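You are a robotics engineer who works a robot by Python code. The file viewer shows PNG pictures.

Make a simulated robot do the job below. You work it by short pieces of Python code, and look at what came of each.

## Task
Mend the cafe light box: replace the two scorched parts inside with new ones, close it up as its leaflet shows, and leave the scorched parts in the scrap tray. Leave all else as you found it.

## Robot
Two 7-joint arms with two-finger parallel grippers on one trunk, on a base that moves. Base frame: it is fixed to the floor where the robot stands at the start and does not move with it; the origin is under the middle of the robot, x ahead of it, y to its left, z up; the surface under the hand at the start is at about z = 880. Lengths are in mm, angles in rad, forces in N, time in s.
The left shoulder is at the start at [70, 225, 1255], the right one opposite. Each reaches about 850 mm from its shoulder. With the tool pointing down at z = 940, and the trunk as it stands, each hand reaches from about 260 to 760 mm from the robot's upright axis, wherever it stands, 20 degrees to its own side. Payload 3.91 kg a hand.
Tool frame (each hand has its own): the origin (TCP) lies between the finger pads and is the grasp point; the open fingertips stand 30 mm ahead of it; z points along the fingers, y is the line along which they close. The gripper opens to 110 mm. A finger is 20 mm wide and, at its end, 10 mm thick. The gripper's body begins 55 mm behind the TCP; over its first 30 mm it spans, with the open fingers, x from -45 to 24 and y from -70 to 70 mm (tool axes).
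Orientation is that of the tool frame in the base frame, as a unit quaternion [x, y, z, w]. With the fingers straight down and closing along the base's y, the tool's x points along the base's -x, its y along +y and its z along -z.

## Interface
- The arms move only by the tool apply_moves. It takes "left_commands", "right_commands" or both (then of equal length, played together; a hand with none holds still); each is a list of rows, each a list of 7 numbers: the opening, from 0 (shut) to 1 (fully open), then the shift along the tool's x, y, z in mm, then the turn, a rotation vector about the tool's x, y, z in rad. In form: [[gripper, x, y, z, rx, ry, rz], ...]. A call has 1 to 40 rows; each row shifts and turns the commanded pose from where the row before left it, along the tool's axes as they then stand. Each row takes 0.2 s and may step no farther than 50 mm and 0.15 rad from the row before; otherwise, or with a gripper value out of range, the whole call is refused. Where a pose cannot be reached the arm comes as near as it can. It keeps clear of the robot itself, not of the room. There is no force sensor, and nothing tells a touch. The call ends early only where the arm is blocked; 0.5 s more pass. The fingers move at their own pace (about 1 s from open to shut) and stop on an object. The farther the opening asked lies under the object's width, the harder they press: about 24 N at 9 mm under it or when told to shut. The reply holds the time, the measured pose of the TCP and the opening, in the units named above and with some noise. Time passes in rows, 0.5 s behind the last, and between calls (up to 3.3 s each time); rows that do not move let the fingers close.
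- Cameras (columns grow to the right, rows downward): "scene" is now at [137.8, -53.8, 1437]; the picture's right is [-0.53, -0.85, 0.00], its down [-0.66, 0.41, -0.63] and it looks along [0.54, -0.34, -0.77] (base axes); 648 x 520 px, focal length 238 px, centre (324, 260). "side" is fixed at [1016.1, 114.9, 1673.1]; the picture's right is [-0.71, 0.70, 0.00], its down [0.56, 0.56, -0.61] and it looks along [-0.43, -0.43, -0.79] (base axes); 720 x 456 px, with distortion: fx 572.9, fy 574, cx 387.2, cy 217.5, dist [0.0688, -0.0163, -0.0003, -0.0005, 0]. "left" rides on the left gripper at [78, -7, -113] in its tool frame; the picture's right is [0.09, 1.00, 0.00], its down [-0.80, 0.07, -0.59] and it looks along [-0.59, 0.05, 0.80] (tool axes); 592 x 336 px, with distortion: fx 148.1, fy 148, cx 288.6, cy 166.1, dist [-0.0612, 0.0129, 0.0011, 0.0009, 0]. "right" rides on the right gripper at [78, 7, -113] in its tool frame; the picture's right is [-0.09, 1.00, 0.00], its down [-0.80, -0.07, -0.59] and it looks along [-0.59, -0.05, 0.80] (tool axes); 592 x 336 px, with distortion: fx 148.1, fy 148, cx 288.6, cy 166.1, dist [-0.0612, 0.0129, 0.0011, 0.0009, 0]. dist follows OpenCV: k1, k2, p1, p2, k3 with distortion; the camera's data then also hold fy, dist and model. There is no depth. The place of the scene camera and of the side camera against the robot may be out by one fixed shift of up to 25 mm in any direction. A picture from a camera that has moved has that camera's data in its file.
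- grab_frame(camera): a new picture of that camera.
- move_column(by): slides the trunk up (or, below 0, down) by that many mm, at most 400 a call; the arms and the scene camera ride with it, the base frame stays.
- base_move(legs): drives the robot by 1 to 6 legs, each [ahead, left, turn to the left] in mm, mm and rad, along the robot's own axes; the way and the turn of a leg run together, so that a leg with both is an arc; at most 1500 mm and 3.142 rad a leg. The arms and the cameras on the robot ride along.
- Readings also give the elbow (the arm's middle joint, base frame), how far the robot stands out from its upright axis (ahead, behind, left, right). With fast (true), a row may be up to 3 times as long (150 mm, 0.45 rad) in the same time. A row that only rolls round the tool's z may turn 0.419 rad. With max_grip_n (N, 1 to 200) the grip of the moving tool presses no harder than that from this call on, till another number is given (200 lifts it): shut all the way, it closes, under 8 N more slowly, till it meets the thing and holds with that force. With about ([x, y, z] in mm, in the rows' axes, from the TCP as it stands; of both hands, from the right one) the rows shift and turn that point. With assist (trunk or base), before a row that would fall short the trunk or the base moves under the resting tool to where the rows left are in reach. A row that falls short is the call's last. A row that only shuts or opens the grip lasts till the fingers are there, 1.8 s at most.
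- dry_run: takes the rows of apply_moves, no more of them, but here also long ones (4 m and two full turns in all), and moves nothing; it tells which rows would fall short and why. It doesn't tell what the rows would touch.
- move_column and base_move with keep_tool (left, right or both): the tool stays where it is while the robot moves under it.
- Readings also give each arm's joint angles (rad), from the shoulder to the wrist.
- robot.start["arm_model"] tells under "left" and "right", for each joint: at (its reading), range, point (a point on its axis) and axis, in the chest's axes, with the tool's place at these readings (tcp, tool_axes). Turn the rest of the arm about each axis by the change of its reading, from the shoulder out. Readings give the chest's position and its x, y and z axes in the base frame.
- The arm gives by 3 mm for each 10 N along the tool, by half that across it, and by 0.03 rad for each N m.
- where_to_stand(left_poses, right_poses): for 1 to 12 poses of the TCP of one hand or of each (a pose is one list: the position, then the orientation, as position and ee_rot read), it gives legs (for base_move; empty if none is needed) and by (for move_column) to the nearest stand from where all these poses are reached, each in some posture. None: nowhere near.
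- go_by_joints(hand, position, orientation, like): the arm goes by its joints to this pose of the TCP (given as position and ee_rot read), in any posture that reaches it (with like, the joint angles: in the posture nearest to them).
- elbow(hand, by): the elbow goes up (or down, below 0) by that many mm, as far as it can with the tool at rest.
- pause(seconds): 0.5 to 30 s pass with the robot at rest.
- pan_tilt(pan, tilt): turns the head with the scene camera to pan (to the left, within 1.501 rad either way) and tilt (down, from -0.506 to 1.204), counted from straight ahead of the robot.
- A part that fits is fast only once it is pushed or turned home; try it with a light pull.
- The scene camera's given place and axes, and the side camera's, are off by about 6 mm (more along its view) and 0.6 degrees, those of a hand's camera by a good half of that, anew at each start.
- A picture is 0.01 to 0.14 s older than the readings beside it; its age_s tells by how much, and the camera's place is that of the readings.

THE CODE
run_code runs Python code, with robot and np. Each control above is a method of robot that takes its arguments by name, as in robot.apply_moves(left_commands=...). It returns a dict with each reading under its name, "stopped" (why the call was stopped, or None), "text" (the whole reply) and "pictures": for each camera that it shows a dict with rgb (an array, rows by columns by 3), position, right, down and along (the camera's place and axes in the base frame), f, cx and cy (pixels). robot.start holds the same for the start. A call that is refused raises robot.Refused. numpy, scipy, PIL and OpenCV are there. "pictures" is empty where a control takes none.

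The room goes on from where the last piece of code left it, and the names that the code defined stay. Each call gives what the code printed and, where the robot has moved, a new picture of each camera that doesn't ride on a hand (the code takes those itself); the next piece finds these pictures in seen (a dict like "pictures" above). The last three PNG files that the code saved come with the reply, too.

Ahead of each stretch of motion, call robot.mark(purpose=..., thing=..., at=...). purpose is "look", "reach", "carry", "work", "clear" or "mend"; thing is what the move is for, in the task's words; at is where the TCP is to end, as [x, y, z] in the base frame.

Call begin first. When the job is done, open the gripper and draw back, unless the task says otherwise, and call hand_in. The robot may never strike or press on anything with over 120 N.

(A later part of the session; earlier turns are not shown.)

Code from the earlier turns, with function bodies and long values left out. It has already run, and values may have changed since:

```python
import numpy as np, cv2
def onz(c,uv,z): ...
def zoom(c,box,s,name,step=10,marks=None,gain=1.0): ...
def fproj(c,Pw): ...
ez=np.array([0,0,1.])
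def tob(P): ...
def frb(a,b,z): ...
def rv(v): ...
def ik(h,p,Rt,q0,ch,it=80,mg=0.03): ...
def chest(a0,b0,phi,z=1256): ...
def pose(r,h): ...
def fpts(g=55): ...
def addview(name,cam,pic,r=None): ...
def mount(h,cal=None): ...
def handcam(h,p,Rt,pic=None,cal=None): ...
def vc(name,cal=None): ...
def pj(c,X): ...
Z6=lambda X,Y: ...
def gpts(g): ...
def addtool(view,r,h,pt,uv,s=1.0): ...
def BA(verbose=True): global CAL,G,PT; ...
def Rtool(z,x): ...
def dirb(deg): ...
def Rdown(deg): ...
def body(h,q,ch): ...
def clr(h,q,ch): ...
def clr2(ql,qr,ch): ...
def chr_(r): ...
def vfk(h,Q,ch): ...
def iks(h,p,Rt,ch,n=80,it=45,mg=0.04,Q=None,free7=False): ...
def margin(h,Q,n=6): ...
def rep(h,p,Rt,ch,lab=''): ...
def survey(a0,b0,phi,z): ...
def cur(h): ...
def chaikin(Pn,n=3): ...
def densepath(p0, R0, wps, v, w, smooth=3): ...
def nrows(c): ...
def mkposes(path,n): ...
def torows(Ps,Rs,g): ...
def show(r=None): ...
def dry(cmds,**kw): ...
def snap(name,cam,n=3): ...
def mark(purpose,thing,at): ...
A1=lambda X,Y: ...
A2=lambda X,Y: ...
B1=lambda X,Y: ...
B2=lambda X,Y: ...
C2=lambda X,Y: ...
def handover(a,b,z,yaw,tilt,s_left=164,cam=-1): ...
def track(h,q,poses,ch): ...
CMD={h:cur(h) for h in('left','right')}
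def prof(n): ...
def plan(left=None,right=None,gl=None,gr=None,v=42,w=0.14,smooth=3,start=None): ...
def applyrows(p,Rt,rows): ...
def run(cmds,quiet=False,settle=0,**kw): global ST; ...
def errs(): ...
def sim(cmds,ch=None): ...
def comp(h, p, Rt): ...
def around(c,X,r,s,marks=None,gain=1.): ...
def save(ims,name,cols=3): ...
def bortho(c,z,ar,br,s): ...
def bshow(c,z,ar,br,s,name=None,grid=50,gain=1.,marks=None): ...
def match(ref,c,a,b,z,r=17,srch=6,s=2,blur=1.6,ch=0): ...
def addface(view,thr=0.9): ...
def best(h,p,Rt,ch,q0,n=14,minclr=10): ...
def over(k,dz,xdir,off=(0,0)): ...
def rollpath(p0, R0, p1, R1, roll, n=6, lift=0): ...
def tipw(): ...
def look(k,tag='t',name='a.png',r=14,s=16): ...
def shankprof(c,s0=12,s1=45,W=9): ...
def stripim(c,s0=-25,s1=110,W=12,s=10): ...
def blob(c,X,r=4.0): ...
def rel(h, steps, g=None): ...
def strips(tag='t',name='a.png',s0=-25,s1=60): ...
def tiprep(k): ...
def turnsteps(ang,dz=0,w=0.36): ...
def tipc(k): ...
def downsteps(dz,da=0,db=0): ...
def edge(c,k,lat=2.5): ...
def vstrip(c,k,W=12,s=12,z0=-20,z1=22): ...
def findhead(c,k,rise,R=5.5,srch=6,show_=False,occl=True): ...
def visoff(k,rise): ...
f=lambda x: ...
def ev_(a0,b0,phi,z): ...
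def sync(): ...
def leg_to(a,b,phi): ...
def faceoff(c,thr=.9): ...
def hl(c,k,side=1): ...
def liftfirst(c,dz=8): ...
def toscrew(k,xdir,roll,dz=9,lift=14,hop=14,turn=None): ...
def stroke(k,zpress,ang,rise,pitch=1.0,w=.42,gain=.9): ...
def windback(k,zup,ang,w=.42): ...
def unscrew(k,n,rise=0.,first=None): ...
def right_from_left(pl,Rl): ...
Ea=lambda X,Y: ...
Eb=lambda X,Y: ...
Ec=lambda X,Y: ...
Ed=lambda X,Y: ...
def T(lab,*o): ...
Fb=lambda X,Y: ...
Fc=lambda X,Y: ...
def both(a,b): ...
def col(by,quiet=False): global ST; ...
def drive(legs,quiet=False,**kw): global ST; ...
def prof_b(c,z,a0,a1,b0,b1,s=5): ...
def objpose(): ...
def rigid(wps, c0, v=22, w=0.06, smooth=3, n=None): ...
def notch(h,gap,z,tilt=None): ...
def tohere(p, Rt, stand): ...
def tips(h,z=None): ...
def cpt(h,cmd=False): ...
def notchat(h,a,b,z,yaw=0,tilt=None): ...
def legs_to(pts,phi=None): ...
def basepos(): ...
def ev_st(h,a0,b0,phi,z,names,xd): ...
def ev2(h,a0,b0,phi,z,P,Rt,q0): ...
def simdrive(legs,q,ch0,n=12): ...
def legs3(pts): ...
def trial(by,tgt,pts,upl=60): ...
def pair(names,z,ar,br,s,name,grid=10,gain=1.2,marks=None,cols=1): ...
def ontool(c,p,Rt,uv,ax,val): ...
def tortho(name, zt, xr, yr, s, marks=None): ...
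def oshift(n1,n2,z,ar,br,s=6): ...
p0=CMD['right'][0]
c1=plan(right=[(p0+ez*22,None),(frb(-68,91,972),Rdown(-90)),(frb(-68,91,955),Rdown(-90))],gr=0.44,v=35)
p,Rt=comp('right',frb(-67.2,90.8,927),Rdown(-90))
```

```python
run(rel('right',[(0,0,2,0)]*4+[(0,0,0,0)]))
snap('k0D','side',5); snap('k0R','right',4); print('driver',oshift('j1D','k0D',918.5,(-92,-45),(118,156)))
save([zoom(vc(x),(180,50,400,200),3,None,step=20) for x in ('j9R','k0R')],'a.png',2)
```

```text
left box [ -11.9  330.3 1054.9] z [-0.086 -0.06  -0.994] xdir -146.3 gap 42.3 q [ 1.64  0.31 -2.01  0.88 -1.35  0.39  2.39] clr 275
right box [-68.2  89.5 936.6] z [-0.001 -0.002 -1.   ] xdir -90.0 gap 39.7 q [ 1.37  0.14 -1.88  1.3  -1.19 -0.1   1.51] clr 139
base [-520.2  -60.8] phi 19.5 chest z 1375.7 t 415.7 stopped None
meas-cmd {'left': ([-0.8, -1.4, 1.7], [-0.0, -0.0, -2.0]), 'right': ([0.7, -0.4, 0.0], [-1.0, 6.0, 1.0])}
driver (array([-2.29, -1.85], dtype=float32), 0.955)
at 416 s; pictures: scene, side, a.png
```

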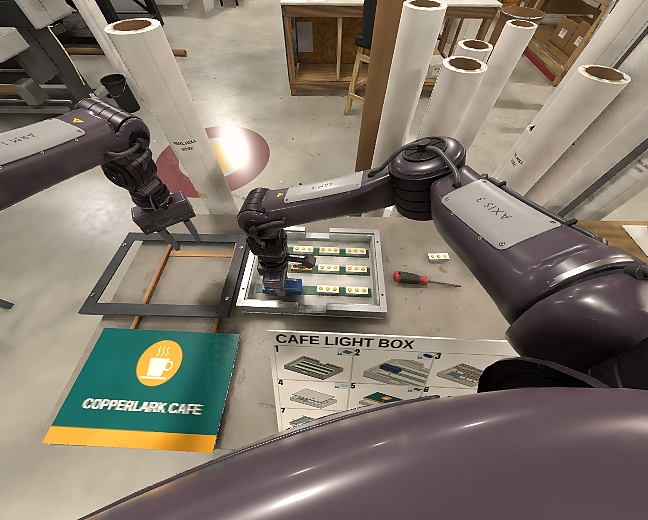

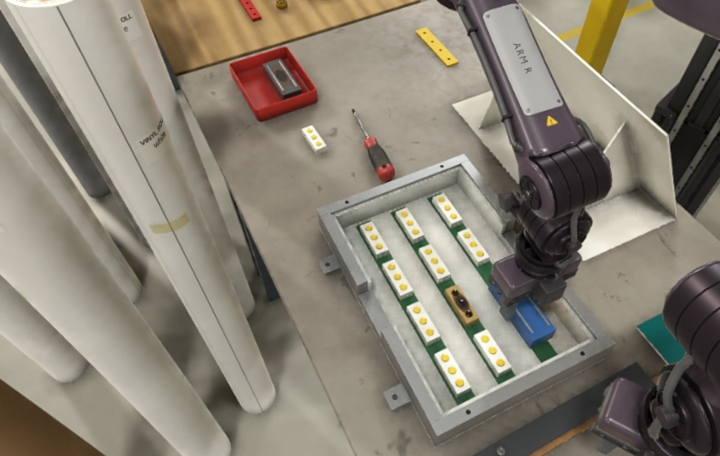

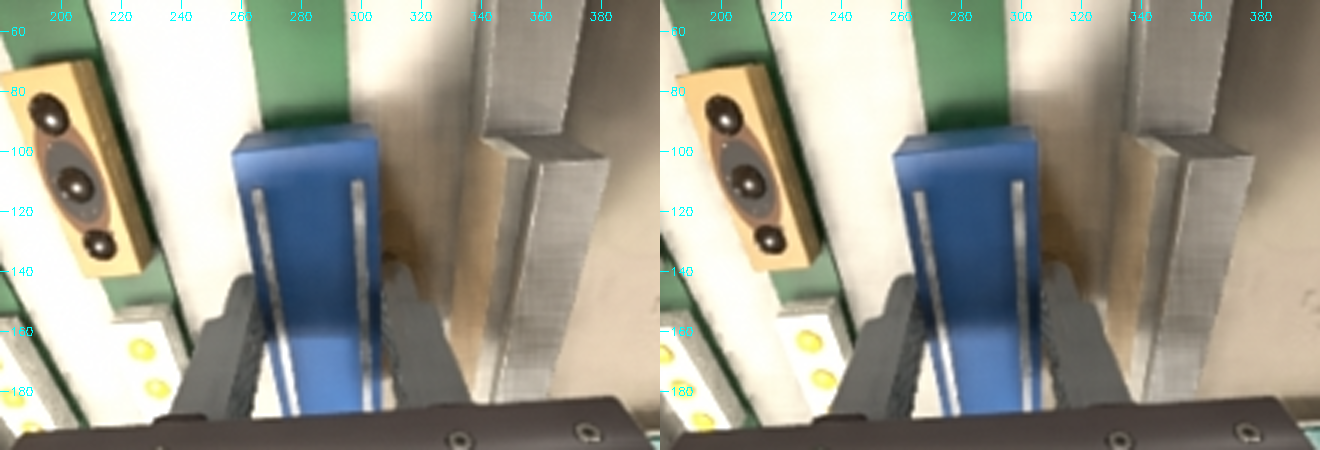

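```python
from scipy.optimize import least_squares
from scipy.ndimage import map_coordinates, gaussian_filter
def gray(c): return np.asarray(c['rgb'],float)
def blob(c,X,r,ch,sign=1):
    # centroid of a colour feature near the projection of X
    im=gray(c); f=ch(im); u,v=pj(c,X)
    for _ in range(6):
        ys,xs=np.mgrid[int(v)-r-2:int(v)+r+3,int(u)-r-2:int(u)+r+3]
        if xs.min()<0 or ys.min()<0 or ys.max()>=im.shape[0] or xs.max()>=im.shape[1]: return None
        w=np.clip(r+.5-np.hypot(xs-u,ys-v),0,1); g=f[ys,xs]; lo=np.percentile(g[w>0],25); hi=g[w>0].max()
        if hi-lo<25: return None
        g=np.clip(g-(lo+.3*(hi-lo)),0,.4*(hi-lo))*w; u,v=(g*xs).sum()/g.sum(),(g*ys).sum()/g.sum()
    return np.array([u,v])
yel=lambda im: im[...,1]-im[...,2]
# LED dome positions from side + high hand view
DOM=[]
for a in (70,3.7,-68.3):
    for b0 in (127,43,-41,-125):
        if (a<-60 and b0>0) or (a==3.7 and b0==43): continue
        for d in (-20,0,20): DOM.append(np.array([a,b0+d,906.]))
cD=vc('i0D'); out=[]
for P_ in DOM:
    u=blob(cD,frb(*P_),5,yel); out.append(tob(onz(cD,u,906)))
out=np.array(out); print(out[:,:2].round(1).reshape(-1,6))
DOMS=out
```

```text
[[  69.7  106.6   69.8  126.6   69.7  146.3]
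 [  69.9   23.1   69.9   42.9   69.9   62.9]
 [  69.8  -60.8   69.7  -40.9   69.8  -20.8]
 [  69.8 -144.5   69.9 -124.5   69.8 -104.7]
 [   4.2  107.     4.1  126.5    4.   146.5]
 [   4.3  -60.5    4.3  -40.7    4.1  -20.8]
 [   4.1 -144.2    4.  -124.3    4.1 -104.4]
 [ -67.5  -60.4  -67.6  -40.7  -67.4  -20.6]
 [ -67.7 -144.1  -67.8 -124.2  -67.7 -104.4]]
at 416 s; pictures: none, as the robot has not moved
```

```python
def patchpts(z,ar,br,st=1.):
    A_,B_=np.meshgrid(np.arange(*ar,st),np.arange(*br,st)); return np.array([frb(a,b,z) for a,b in zip(A_.ravel(),B_.ravel())])
def samp(c,P_,im):
    uv=pj(c,P_); return map_coordinates(im,[uv[:,1],uv[:,0]],order=3,mode='nearest',prefilter=False)
def prep(c,ch=None,sg=0.6):
    from scipy.ndimage import spline_filter
    im=np.asarray(c['rgb'],float); im=im.mean(2) if ch is None else im[...,ch]
    return spline_filter(gaussian_filter(im,sg))
def nrm(x): return (x-x.mean())/x.std()
def camshift(c,x):
    d=dict(c); Rd=rv(x[3:]); d['position']=np.array(c['position'])+x[:3]
    for k in('right','down','along'): d[k]=Rd@np.array(c[k])
    return d
def regis(n1,n2,patches,wr=30.):
    c1_,c2_=vc(n1),vc(n2); i1,i2=prep(c1_,2),prep(c2_,2); ref=[nrm(samp(c1_,P_,i1)) for P_ in patches]
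    def f(x):
        c=camshift(c2_,x*[1,1,1,.01,.01,.01]); return np.r_[np.concatenate([(nrm(samp(c,P_,i2))-r)/np.sqrt(len(r))*30 for P_,r in zip(patches,ref)]),x[:3]*.1,x[3:]*.5]
    r=least_squares(f,np.zeros(6),diff_step=None,x_scale=1,jac='3-point'); return camshift(c2_,r.x*[1,1,1,.01,.01,.01]),r.x.round(2),round(np.sqrt(2*r.cost/len(patches))/30,3)
PAT=[patchpts(905,(-5,13),(14,72)),patchpts(905,(-5,13),(96,140)),patchpts(905,(60,80),(14,72)),patchpts(905,(60,80),(96,140)),patchpts(932.6,(-146,-128),(34,60)),patchpts(893,(-86,-50),(5,22)),patchpts(905,(-5,13),(-28,-10))]
for n in ['j8R','i3R','j1R','j9R','k0R','j3R']:
    c2_,x,e=regis('i2R',n,PAT[:6]); 
    # stripes: centre line and end in this view, on z=918.5
    im=prep(c2_,0); o=[]
    for a0 in (-54.3,-82.4):
        for b0 in (55,75,115):
            aa=np.arange(a0-4.5,a0+4.5,.1); g=np.mean([samp(c2_,np.array([frb(a,b,918.5) for a in aa]),im) for b in np.arange(b0-4,b0+4.1,1)],0); g=np.clip(g-(g.max()+np.median([g[:8].mean(),g[-8:].mean()]))/2,0,None); o.append((g*aa).sum()/g.sum())
    print(n,x,e,'cam',tob(c2_['position']).round(1),'stripes',np.round(o,2))
c2_=vc('i2R'); im=prep(c2_,0); o=[]
for a0 in (-54.3,-82.4):
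    for b0 in (55,75,115):
        aa=np.arange(a0-4.5,a0+4.5,.1); g=np.mean([samp(c2_,np.array([frb(a,b,918.5) for a in aa]),im) for b in np.arange(b0-4,b0+4.1,1)],0); g=np.clip(g-(g.max()+np.median([g[:8].mean(),g[-8:].mean()]))/2,0,None); o.append((g*aa).sum()/g.sum())
print('i2R',tob(c2_['position']).round(1),np.round(o,2))
for n in ['i1D','i3D','j1D','j2D','j3D','j4D','j5D','j6D','j7D','j9D','k0D']:
    c2_=vc(n); im=prep(c2_,0); o=[]
    for a0 in (-54.3,-82.4):
        for b0 in (60,105,125):
            aa=np.arange(a0-6,a0+5,.1); g=np.mean([samp(c2_,np.array([frb(a,b,918.5) for a in aa]),im) for b in np.arange(b0-5,b0+5.1,1)],0); g=np.clip(g-(g.max()+np.median(g))/2,0,None); o.append((g*aa).sum()/g.sum())
    e=[]
    for a0 in (o[2],o[5]):
        bb=np.arange(126,142,.1); g=samp(c2_,np.array([frb(a0,b,918.5) for b in bb]),im); h=(g[:30].mean()+g[-20:].mean())/2; e.append(bb[np.where(g>h)[0].max()])
    print(n,np.round(o,2),np.round(e,1))
```

```text
j8R [-1.48 -0.5   2.42 -0.14 -0.06  0.17] 0.171 cam [ -75.4   12.  1069. ] stripes [-53.76 -53.9  -53.99 -82.29 -82.28 -82.23]
i3R [-0.4   0.22  0.88 -0.21  0.13  0.27] 0.367 cam [ -76.2   11.5 1041.4] stripes [-54.13 -54.19 -54.26 -82.35 -82.41 -82.31]
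j1R [-0.25  0.76  1.39 -0.45  0.02  0.19] 0.385 cam [ -76.7   12.3 1040.9] stripes [-54.12 -54.25 -54.31 -82.36 -82.49 -82.36]
j9R [-0.13 -0.12  1.18 -0.27  0.22  0.15] 0.353 cam [ -76.5   11.8 1043.5] stripes [-54.03 -54.18 -54.29 -82.36 -82.53 -82.52]
k0R [ 0.1  -0.07  1.13 -0.26  0.1   0.09] 0.306 cam [ -76.4   10.8 1051.1] stripes [-52.94 -52.99 -53.13 -82.4  -82.44 -82.36]
j3R [-1.47 -0.5   0.93 -0.08 -0.08  0.26] 0.356 cam [ -75.6   11.6 1044.7] stripes [-52.88 -53.04 -53.08 -82.05 -82.14 -82.2 ]
i2R [ -76.5   13.3 1073.3] [-54.07 -53.86 -54.25 -82.46 -82.4  -82.44]
i1D [-54.23 -54.26 -54.2  -88.   -87.99 -88.01] [135.3 141.9]
i3D [-54.57 -54.37 -54.18 -78.41 -81.84 -82.1 ] [135.2 135.8]
j1D [-55.52 -54.08 -54.05 -78.35 -82.08 -82.36] [135.5 135.9]
j2D [-55.29 -54.12 -54.06 -78.23 -82.08 -82.23] [135.5 136. ]
j3D [-55.92 -55.22 -55.23 -78.19 -83.52 -83.42] [134.2 133.9]
j4D [-54.56 -53.61 -53.52 -78.33 -81.31 -84.96] [134.9 141.9]
j5D [-53.95 -53.46 -53.49 -78.28 -81.39 -83.96] [135.1 134.3]
j6D [-53.94 -53.6  -53.6  -78.47 -81.66 -86.04] [135.  141.9]
j7D [-53.73 -53.62 -53.6  -87.75 -87.83 -87.85] [135.1 141.9]
j9D [-56.81 -54.16 -54.05 -78.24 -81.95 -83.5 ] [135.6 135.8]
k0D [-58.77 -56.47 -56.44 -78.03 -84.68 -84.75] [133.3 133.5]
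at 416 s; pictures: none, as the robot has not moved
```

```python
mark('mend','new driver',frb(-68,91,928))
run(rel('right',[(0,0,0,0),(0,0,0,0),(0,0,6,0),(0,0,8,0),(0,0,4,0)]),max_grip_n=200)
snap('k1D','side',5); snap('k1R','right',4)
c2_,x,e=regis('i2R','k1R',PAT[:6]); print(x,e,tob(c2_['position']).round(1))
save([tortho(n,10,(-65,70),(-30,30),7) for n in ('j1R','k1R')],'a.png',1)
```

```text
left box [ -12.   330.5 1054.8] z [-0.086 -0.06  -0.994] xdir -146.2 gap 42.3 q [ 1.64  0.31 -2.01  0.88 -1.35  0.39  2.39] clr 275
right box [-68.6  89.4 956.3] z [ 0.001  0.002 -1.   ] xdir -90.0 gap 39.1 q [ 1.4   0.17 -1.86  1.35 -1.23 -0.1   1.53] clr 138
base [-520.1  -60.7] phi 19.5 chest z 1375.6 t 417.2 stopped None
meas-cmd {'left': ([-0.9, -1.1, 1.6], [0.0, 0.0, 0.0]), 'right': ([0.3, -0.5, 1.7], [2.0, 3.0, 1.0])}
[-0.11  0.6   0.63 -0.56 -0.11 -0.02] 0.321 [ -77.4   10.9 1070. ]
at 417 s; pictures: scene, side, a.png
```

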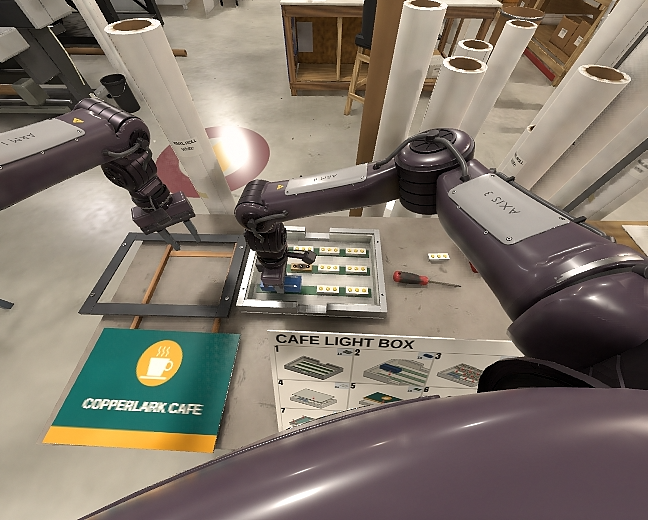

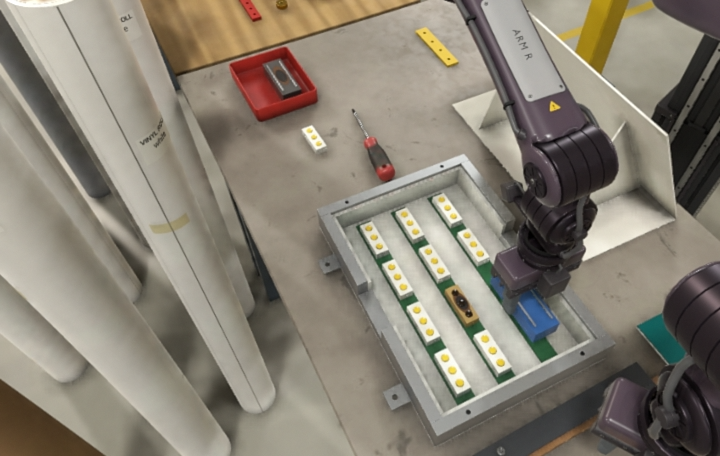

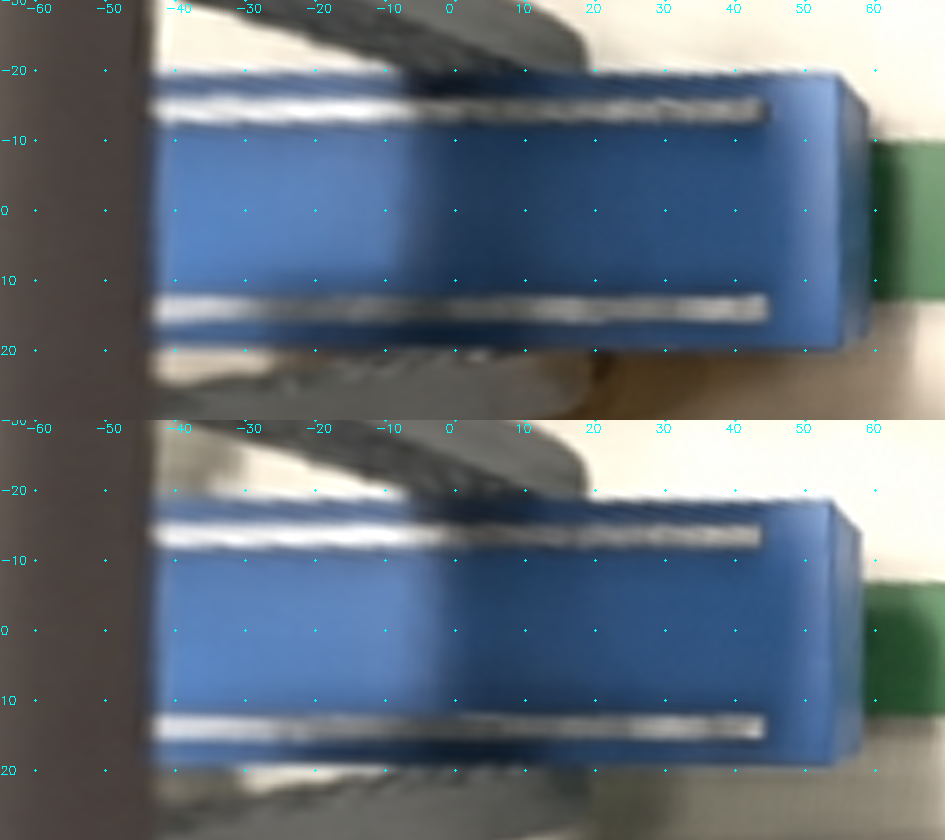

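```python
def stripes(c2_,z,bs=(55,75,105)):
    im=prep(c2_,0); o=[]
    for a0 in (-54.3,-82.4):
        for b0 in bs:
            aa=np.arange(a0-4.5,a0+4.5,.1); g=np.mean([samp(c2_,np.array([frb(a,b,z) for a in aa]),im) for b in np.arange(b0-4,b0+4.1,1)],0); g=np.clip(g-(g.max()+np.median([g[:8].mean(),g[-8:].mean()]))/2,0,None); o.append((g*aa).sum()/g.sum())
    e=[]
    for a0 in (o[0],o[3]):
        bb=np.arange(40,54,.1); g=samp(c2_,np.array([frb(a0,b,z) for b in bb]),im); h=(g[:20].mean()+g[-30:].mean())/2; e.append(bb[np.where(g>h)[0].min()])
    return np.round(o,2),np.round(e,1)
cj=regis('i2R','j1R',PAT[:6])[0]; print('nominal',stripes(cj,918.5))
for z in (941,942.5,944): print(z,stripes(c2_,z),oshift('j1D','k1D',z,(-92,-45),(118,156)) if 0 else '')
save([bshow(vc('j1D'),918.5,(-100,-36),(80,160),8,None,grid=10,gain=1.2),bshow(vc('k1D'),942.5,(-100,-36),(80,160),8,None,grid=10,gain=1.2)],'b.png',2)
```

```text
nominal (array([-54.12, -54.25, -54.23, -82.36, -82.49, -82.22]), array([48.8, 46.9]))
941 (array([-53.9 , -53.96, -53.95, -82.59, -82.58, -82.2 ]), array([47.8, 46.8])) 
942.5 (array([-54.17, -54.25, -54.21, -82.53, -82.52, -82.15]), array([47.4, 46.3])) 
944 (array([-54.44, -54.53, -54.47, -82.47, -82.45, -82.12]), array([46.9, 45.9])) 
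Traceback (most recent call last):
  File "code111", line 12, in <module>
    save([bshow(vc('j1D'),918.5,(-100,-36),(80,160),8,None,grid=10,gain=1.2),bshow(vc('k1D'),942.5,(-100,-36),(80,160),8,None,grid=10,gain=1.2)],'b.png',2)
          ~~~~~^^^^^^^^^^^^^^^^^^^^^^^^^^^^^^^^^^^^^^^^^^^^^^^^^^^^^^^^^^^^^
  File "code23", line 7, in bshow
    im=bortho(c,z,ar,br,s)
  File "code23", line 5, in bortho
    return samp(c,Pw).reshape(len(a),len(b),3).copy()
           ~~~~^^^^^^
TypeError: samp() missing 1 required positional argument: 'im'
at 417 s; pictures: none, as the robot has not moved
```

```python
import linecache
def samp(c,Pw,im=None):
    if im is not None:
        uv=pj(c,Pw); return map_coordinates(im,[uv[:,1],uv[:,0]],order=3,mode='nearest',prefilter=False)
    u,v=fproj(c,Pw); n=len(u); w=1000; m=-n%w
    u=np.r_[u,np.zeros(m)].reshape(-1,w).astype(np.float32); v=np.r_[v,np.zeros(m)].reshape(-1,w).astype(np.float32)
    return cv2.remap(np.ascontiguousarray(c['rgb']),u,v,cv2.INTER_CUBIC).reshape(-1,3)[:n]
print(tob(CMD['right'][0]))
mark('work','new driver',frb(-68,90,931))
run(rel('right',[(0,.2,-6,0),(0,.2,-6,0),(0,.2,-5,0),(0,0,-3,0),(0,0,-2.5,0),(0,0,-2,0),(0,0,-2,0),(0,0,-2,0),(0,0,-1,0),(0,0,0,0)]))
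snap('k2D','side',6); snap('k2R','right',4)
print('driver',oshift('j1D','k2D',918.5,(-92,-45),(118,156)))
c2_,x,e=regis('i2R','k2R',PAT[:6]); print(stripes(c2_,918.5))
```

```text
[-68.921  89.93  954.6  ]
left box [ -13.8  330.2 1055.5] z [-0.086 -0.06  -0.994] xdir -146.3 gap 42.3 q [ 1.64  0.31 -2.02  0.87 -1.35  0.4   2.39] clr 274
right box [-68.5  89.3 929.8] z [ 0.001  0.002 -1.   ] xdir -90.0 gap 39.1 q [ 1.35  0.14 -1.88  1.28 -1.18 -0.12  1.49] clr 136
base [-520.2  -60.8] phi 19.5 chest z 1375.9 t 419.2 stopped None
meas-cmd {'left': ([-2.7, -1.5, 2.3], [-0.0, -0.0, -2.0]), 'right': ([0.4, -1.2, 4.7], [2.0, 3.0, 1.0])}
driver (array([-0.03, -0.06], dtype=float32), 0.989)
(array([-54.15, -54.25, -54.28, -82.33, -82.41, -82.09]), array([47.6, 46.2]))
at 419 s; pictures: scene, side
```

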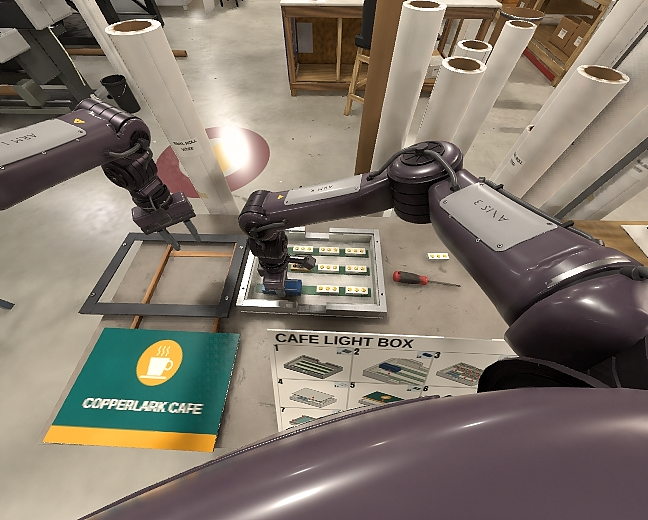

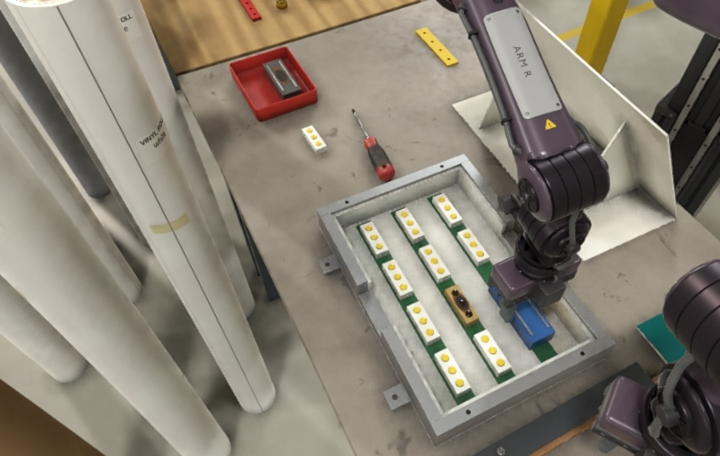

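```python
mark('clear','new driver',frb(-68,90,970))
run({'right_commands':[[0,0,0,-2.5,0,0,0],[0.44,0,0,0,0,0,0]]},quiet=True)
mark('reach','scorched LED module',frb(3.9,43,925))
p0=CMD['right'][0]
c1=plan(right=[(p0+ez*50,None),(frb(3.3,43,977),Rdown(-90)),(frb(3.3,43,946),Rdown(-90))],v=35)
for i,r_ in enumerate(c1['right_commands']): r_[0]=0.44 if i<4 else 0.31
run(c1,settle=1)
c=snap('k3R','right',4); cd=snap('k3D','side',6)
print('driver',oshift('j1D','k3D',918.5,(-92,-45),(118,156)))
pair(['k3R','i1D'],905,(-20,30),(-25,105),7,'a.png')
```

```text
left box [ -11.3  331.5 1053.6] z [-0.086 -0.06  -0.994] xdir -146.2 gap 42.3 q [ 1.64  0.31 -2.01  0.87 -1.35  0.39  2.39] clr 275
right box [  4.8  41.5 946.3] z [-0.002  0.001 -1.   ] xdir -90.0 gap 34.6 q [ 1.4   0.26 -1.88  1.21 -1.18 -0.04  1.3 ] clr 150
base [-520.2  -60.7] phi 19.5 chest z 1380.2 t 422.0 stopped None
meas-cmd {'left': ([-0.2, -0.2, 0.4], [0.0, 0.0, 0.0]), 'right': ([1.5, -1.5, 0.3], [1.0, 2.0, 0.0])}
driver (array([0.11, 0.15], dtype=float32), 0.949)
at 422 s; pictures: scene, side, a.png
```

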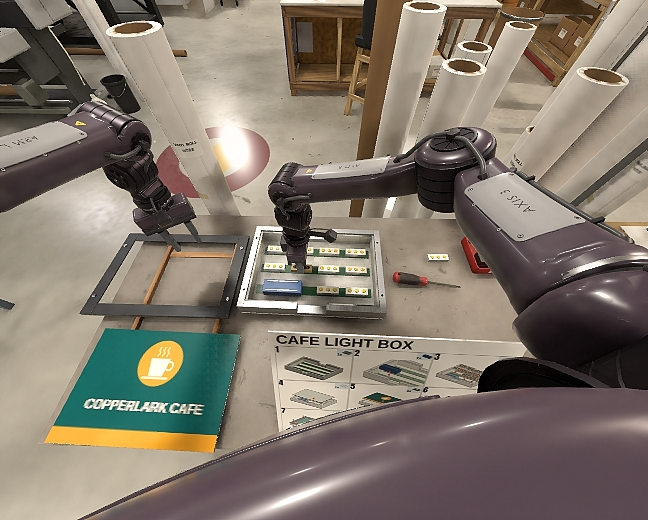

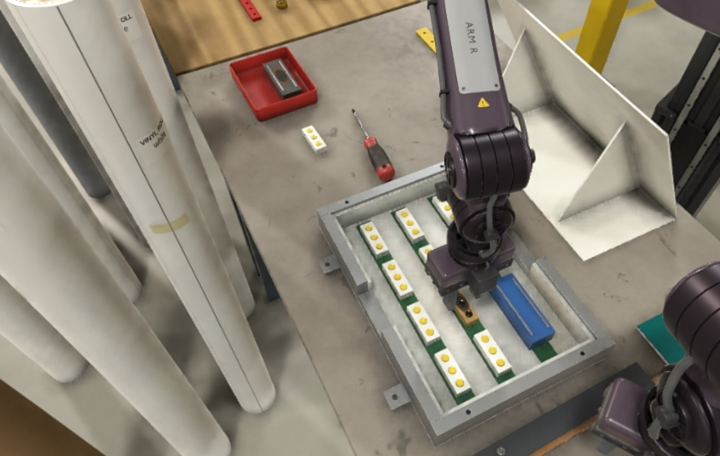

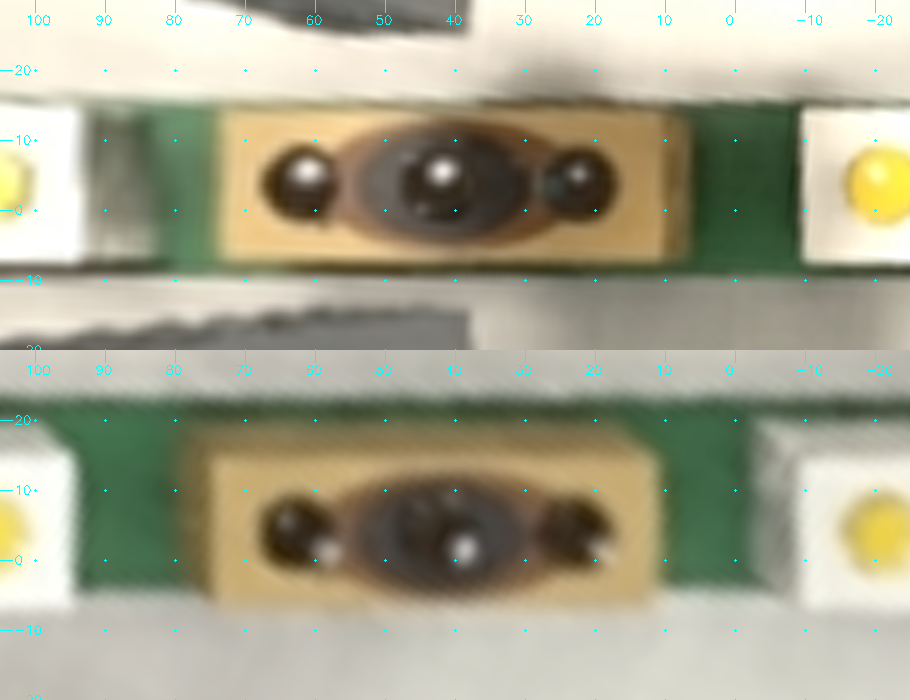

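```python
print('driver vs second seat',oshift('j7D','k3D',918.5,(-92,-45),(118,156)))
p,Rt=comp('right',frb(3.9,42.5,925),Rdown(-90))
run(plan(right=[(p,Rt)],v=12),settle=1,quiet=True)
run({'right_commands':[[0,0,0,0,0,0,0]]})
snap('k4R','right',5); snap('k4D','side',5); LED_GRIP=cur('right')
mark('work','scorched LED module',frb(3.9,42.5,940))
run(rel('right',[(0,0,3,0)]*2+[(0,0,4,0)]*2))
snap('k5R','right',4)
save([zoom(vc(x),(200,40,400,220),3,None,step=20) for x in ('k4R','k5R')],'a.png',2)
```

```text
driver vs second seat (array([-0.57,  0.25], dtype=float32), 0.988)
left box [ -10.5  330.2 1054.1] z [-0.086 -0.06  -0.994] xdir -146.3 gap 42.3 q [ 1.64  0.31 -2.01  0.87 -1.35  0.39  2.39] clr 275
right box [  2.7  44.1 924. ] z [-0.001 -0.002 -1.   ] xdir -90.0 gap 21.4 q [ 1.36  0.24 -1.9   1.16 -1.14 -0.05  1.28] clr 143
base [-520.1  -60.7] phi 19.5 chest z 1380.1 t 423.5 stopped None
meas-cmd {'left': ([0.6, -1.5, 0.9], [-0.0, -0.0, -2.0]), 'right': ([0.3, 0.2, -0.7], [-0.0, 3.0, 1.0])}
left box [ -10.9  330.3 1054.4] z [-0.086 -0.06  -0.994] xdir -146.3 gap 42.3 q [ 1.64  0.31 -2.01  0.87 -1.35  0.39  2.39] clr 275
right box [  3.7  41.5 938.4] z [-0.001 -0.002 -1.   ] xdir -90.0 gap 21.4 q [ 1.38  0.26 -1.88  1.19 -1.17 -0.04  1.3 ] clr 147
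base [-520.2  -60.7] phi 19.5 chest z 1380.2 t 424.6 stopped None
meas-cmd {'left': ([0.3, -1.4, 1.2], [-0.0, -0.0, -2.0]), 'right': ([1.3, -2.5, -0.3], [-0.0, 3.0, 1.0])}
at 425 s; pictures: scene, side, a.png
```

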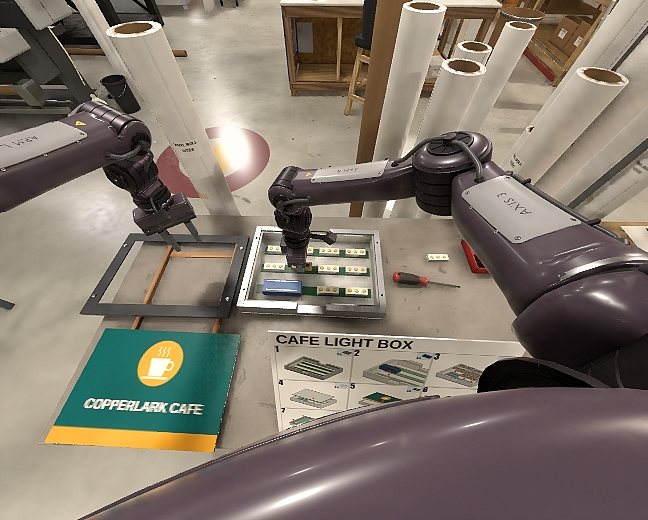

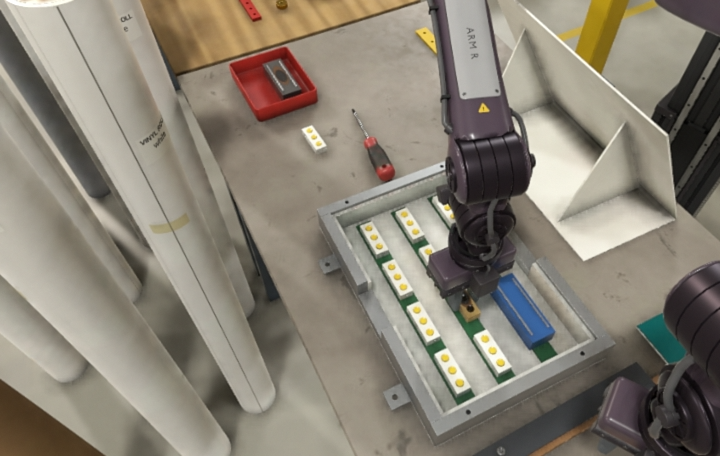

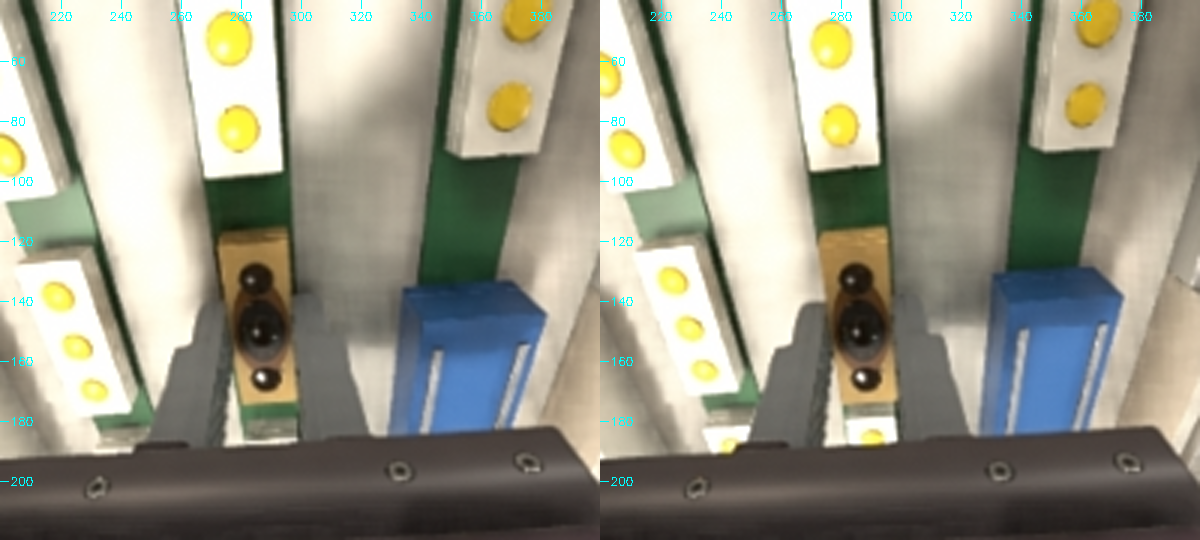

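```python
p0=CMD['right'][0]
c1=plan(right=[(p0+ez*65,None),(frb(90,-400,1015),Rdown(-89)),(frb(114,-562,1000),Rdown(-88)),(frb(114,-562,955),Rdown(-88))])
sim(c1)
if dry(c1):
    mark('carry','scorched LED module',frb(114,-562,918.5))
    run(c1,settle=1)
    c=snap('k6R','right',4); cd=snap('k6D','side',6)
    bshow(c,912,(10,170),(-670,-480),4,'a.png',grid=20)
    bshow(cd,893,(-110,40),(-20,180),5,'b.png',grid=20,gain=1.2)
```

```text
sim clearance {'left': 278, 'right': 139, 'both': 171, 'err': 0} [ 1.62  0.28 -2.03  0.82 -1.35  0.41  2.37] [ 1.28  0.95 -2.19  0.39 -0.97  0.68  0.02]
20 rows: every row is in reach
left box [ -10.6  329.5 1054.8] z [-0.087 -0.058 -0.994] xdir -146.2 gap 42.3 q [ 1.64  0.31 -2.01  0.87 -1.35  0.4   2.39] clr 274
right box [ 115.5 -565.5  951.6] z [-0.004  0.005 -1.   ] xdir -88.3 gap 21.4 q [ 1.32  0.98 -2.22  0.44 -0.96  0.67  0.04] clr 139
base [-520.2  -60.7] phi 19.5 chest z 1376.1 t 429.2 stopped None
meas-cmd {'left': ([0.5, -2.2, 1.6], [2.0, 1.0, -0.0]), 'right': ([1.5, -3.5, -3.4], [5.0, 4.0, -4.0])}
at 429 s; pictures: scene, side, a.png, b.png
```

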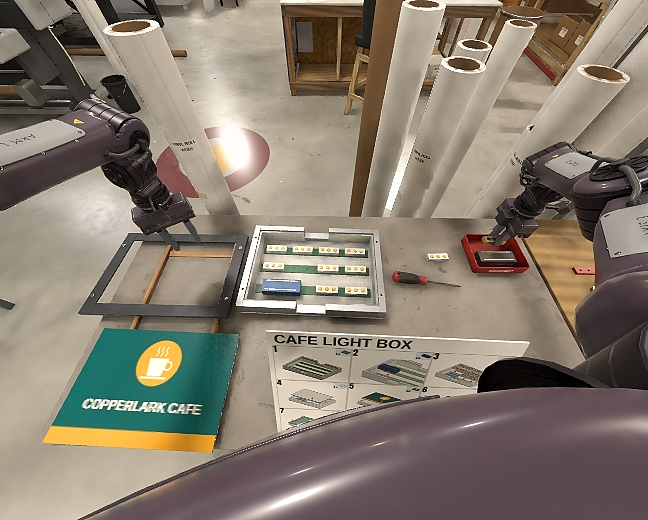

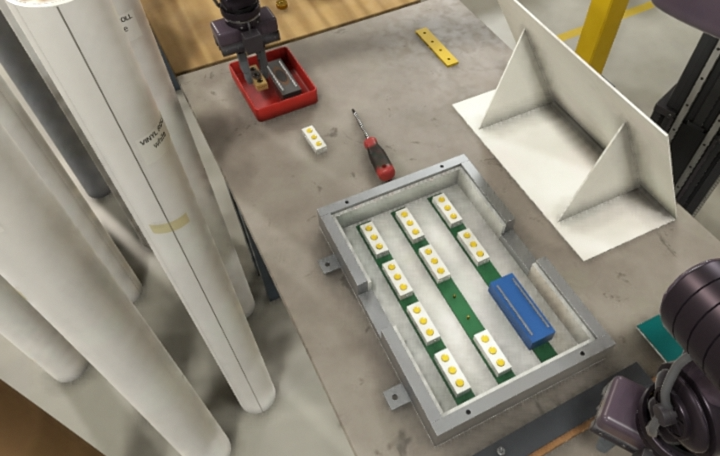

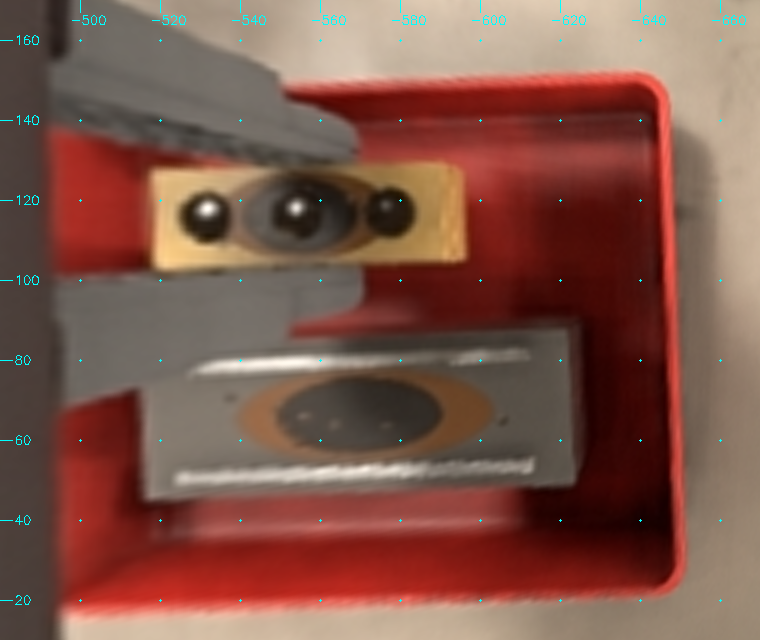

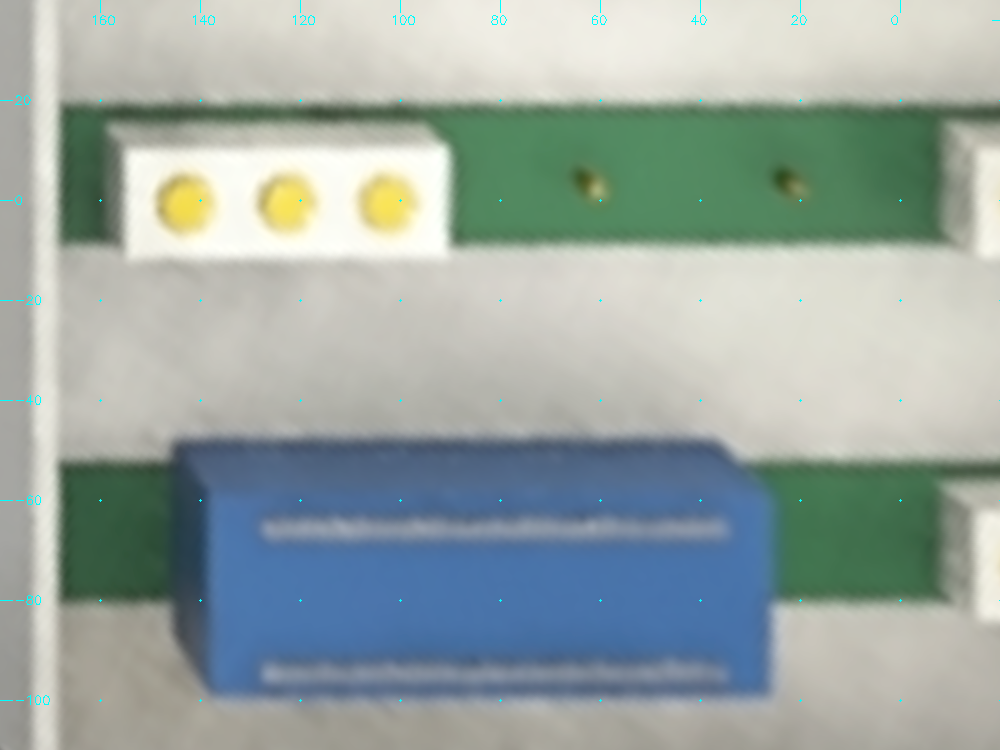

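```python
p,Rt=comp('right',frb(114,-565,919),Rdown(-88))
c1=plan(right=[(p,Rt)],v=15)
if dry(c1):
    run(c1,settle=1)
    mark('clear','scorched LED module',frb(114,-565,975))
    run({'right_commands':[[0.255,0,0,0,0,0,0]]})
    snap('k7R','right',3)
    mark('reach','new LED module',frb(67.8,-392,914))
    p0=CMD['right'][0]
    c1=plan(right=[(p0+ez*70,None),(frb(67.8,-392,985),Rdown(-86)),(frb(67.8,-392,940),Rdown(-86))],v=38)
    for i,r_ in enumerate(c1['right_commands']): r_[0]=0.255 if i<4 else 0.33
    run(c1,settle=1)
    snap('k8R','right',4); snap('k8D','side',4)
    pair(['k8R','i0D'],894,(45,90),(-440,-340),8,'a.png')
    bshow(vc('k8D'),900,(0,170),(-680,-460),3,'b.png',grid=20)
```

```text
4 rows: every row is in reach
left box [ -10.5  329.6 1054.6] z [-0.087 -0.058 -0.994] xdir -146.2 gap 42.3 q [ 1.64  0.31 -2.01  0.87 -1.35  0.4   2.39] clr 274
right box [ 114.9 -565.9  921.1] z [ 0.002 -0.001 -1.   ] xdir -87.7 gap 21.4 q [ 1.19  0.92 -2.22  0.35 -0.85  0.73  0.11] clr 123
base [-520.1  -60.7] phi 19.5 chest z 1376.1 t 430.6 stopped None
meas-cmd {'left': ([0.6, -2.1, 1.4], [2.0, 1.0, -0.0]), 'right': ([2.5, -4.3, -1.3], [4.0, 2.0, 1.0])}
left box [ -10.6  329.4 1054.7] z [-0.087 -0.058 -0.994] xdir -146.2 gap 42.3 q [ 1.64  0.31 -2.01  0.87 -1.35  0.4   2.39] clr 274
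right box [ 115.1 -565.9  920.9] z [ 0.  0. -1.] xdir -87.7 gap 28.3 q [ 1.19  0.91 -2.23  0.34 -0.85  0.74  0.11] clr 123
base [-520.2  -60.7] phi 19.5 chest z 1376.1 t 431.5 stopped None
meas-cmd {'left': ([0.5, -2.2, 1.5], [2.0, 1.0, -0.0]), 'right': ([2.6, -4.4, -1.5], [5.0, 4.0, 1.0])}
left box [ -10.8  329.6 1054.6] z [-0.087 -0.058 -0.994] xdir -146.2 gap 42.3 q [ 1.63  0.31 -2.02  0.86 -1.35  0.39  2.38] clr 274
right box [  69.1 -393.1  939. ] z [-0.001  0.006 -1.   ] xdir -86.1 gap 36.3 q [ 1.39  1.21 -1.96  1.3  -1.02  0.08  0.4 ] clr 158
base [-520.2  -60.7] phi 19.5 chest z 1380.6 t 434.6 stopped None
meas-cmd {'left': ([0.4, -2.1, 1.4], [2.0, 1.0, -0.0]), 'right': ([1.3, -1.1, -1.0], [6.0, 1.0, -2.0])}
at 435 s; pictures: scene, side, a.png, b.png
```

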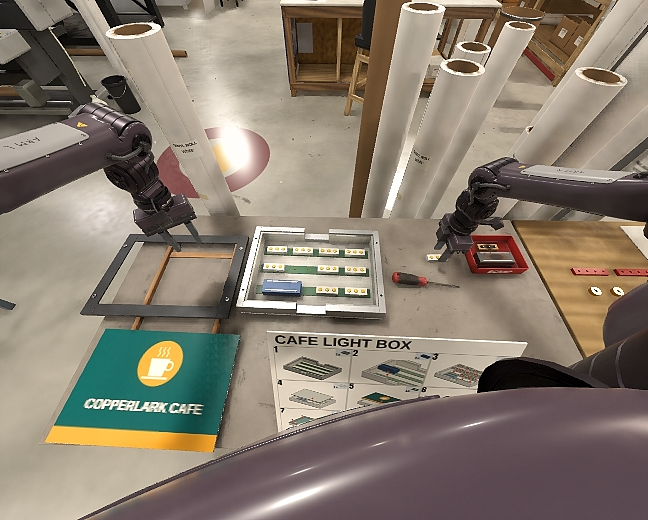

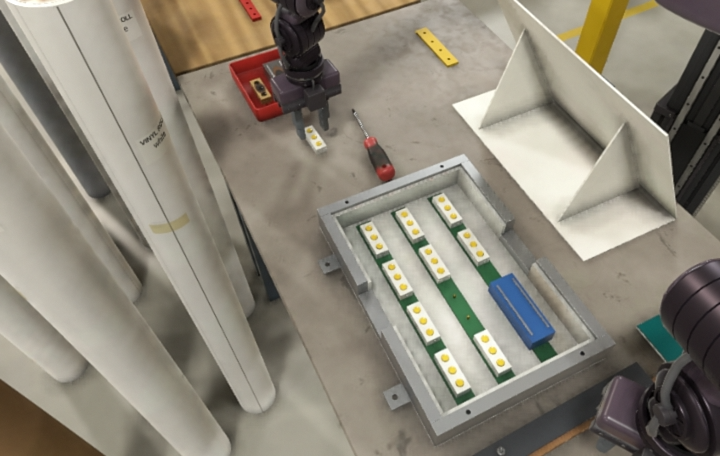

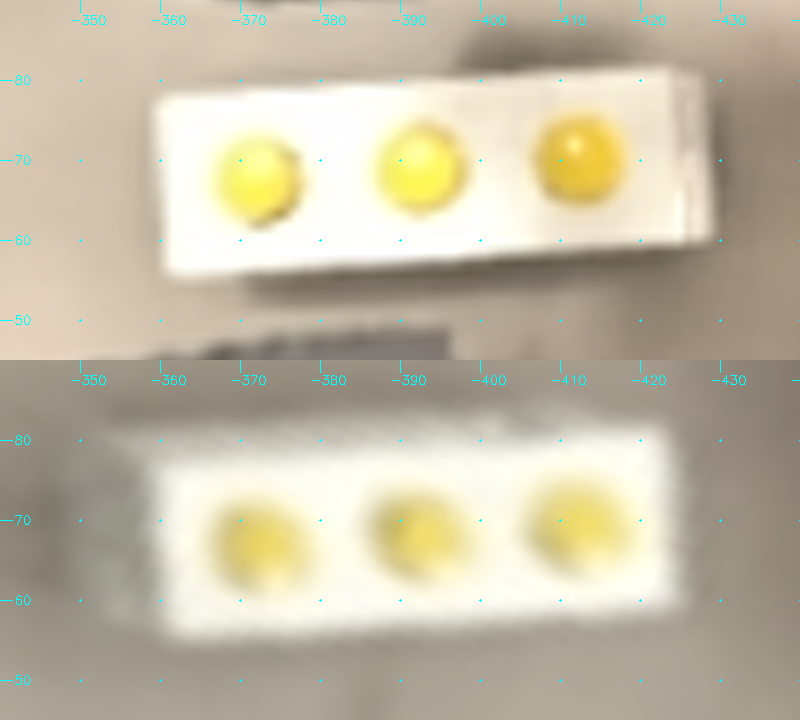

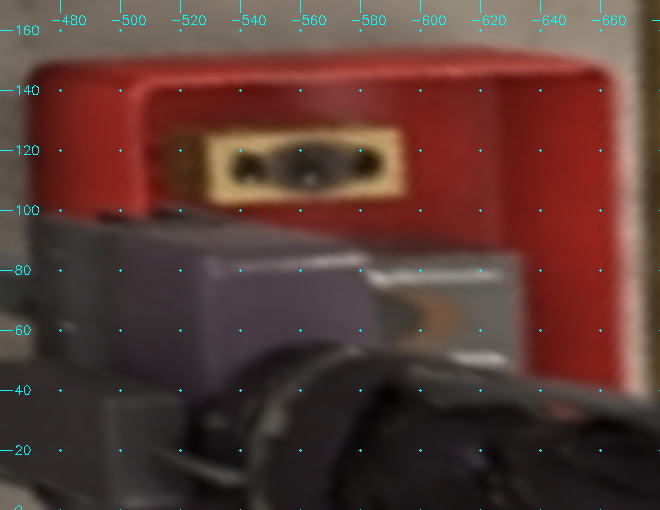

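```python
p,Rt=comp('right',frb(68.6,-392,913.8),Rdown(-86.3))
run(plan(right=[(p,Rt)],v=12),settle=1,quiet=True)
run({'right_commands':[[0,0,0,0,0,0,0]]})
snap('k9R','right',5)
save([tortho('k4R',19,(-45,50),(-20,20),9),tortho('k9R',19,(-45,50),(-20,20),9)],'a.png',1)
p0=CMD['right'][0]
c1=plan(right=[(p0+ez*95,None),(frb(3.5,43,1005),Rdown(-90)),(frb(3.5,43,940),Rdown(-90))])
sim(c1); dry(c1)
```

```text
left box [ -10.6  329.5 1054.6] z [-0.087 -0.058 -0.994] xdir -146.2 gap 42.3 q [ 1.63  0.31 -2.02  0.86 -1.35  0.39  2.39] clr 275
right box [  68.3 -391.1  911.8] z [-0.004 -0.002 -1.   ] xdir -86.1 gap 21.4 q [ 1.33  1.16 -1.96  1.24 -0.96  0.09  0.41] clr 151
base [-520.2  -60.7] phi 19.5 chest z 1380.6 t 436.8 stopped None
meas-cmd {'left': ([0.5, -2.2, 1.4], [2.0, 1.0, -0.0]), 'right': ([1.0, -0.2, -3.0], [3.0, 5.0, 1.0])}
sim clearance {'left': 278, 'right': 141, 'both': 172, 'err': 0} [ 1.62  0.28 -2.03  0.81 -1.34  0.42  2.36] [ 1.34  0.25 -1.82  1.15 -1.2  -0.08  1.25]
16 rows: every row is in reach
at 437 s; pictures: scene, side, a.png
```

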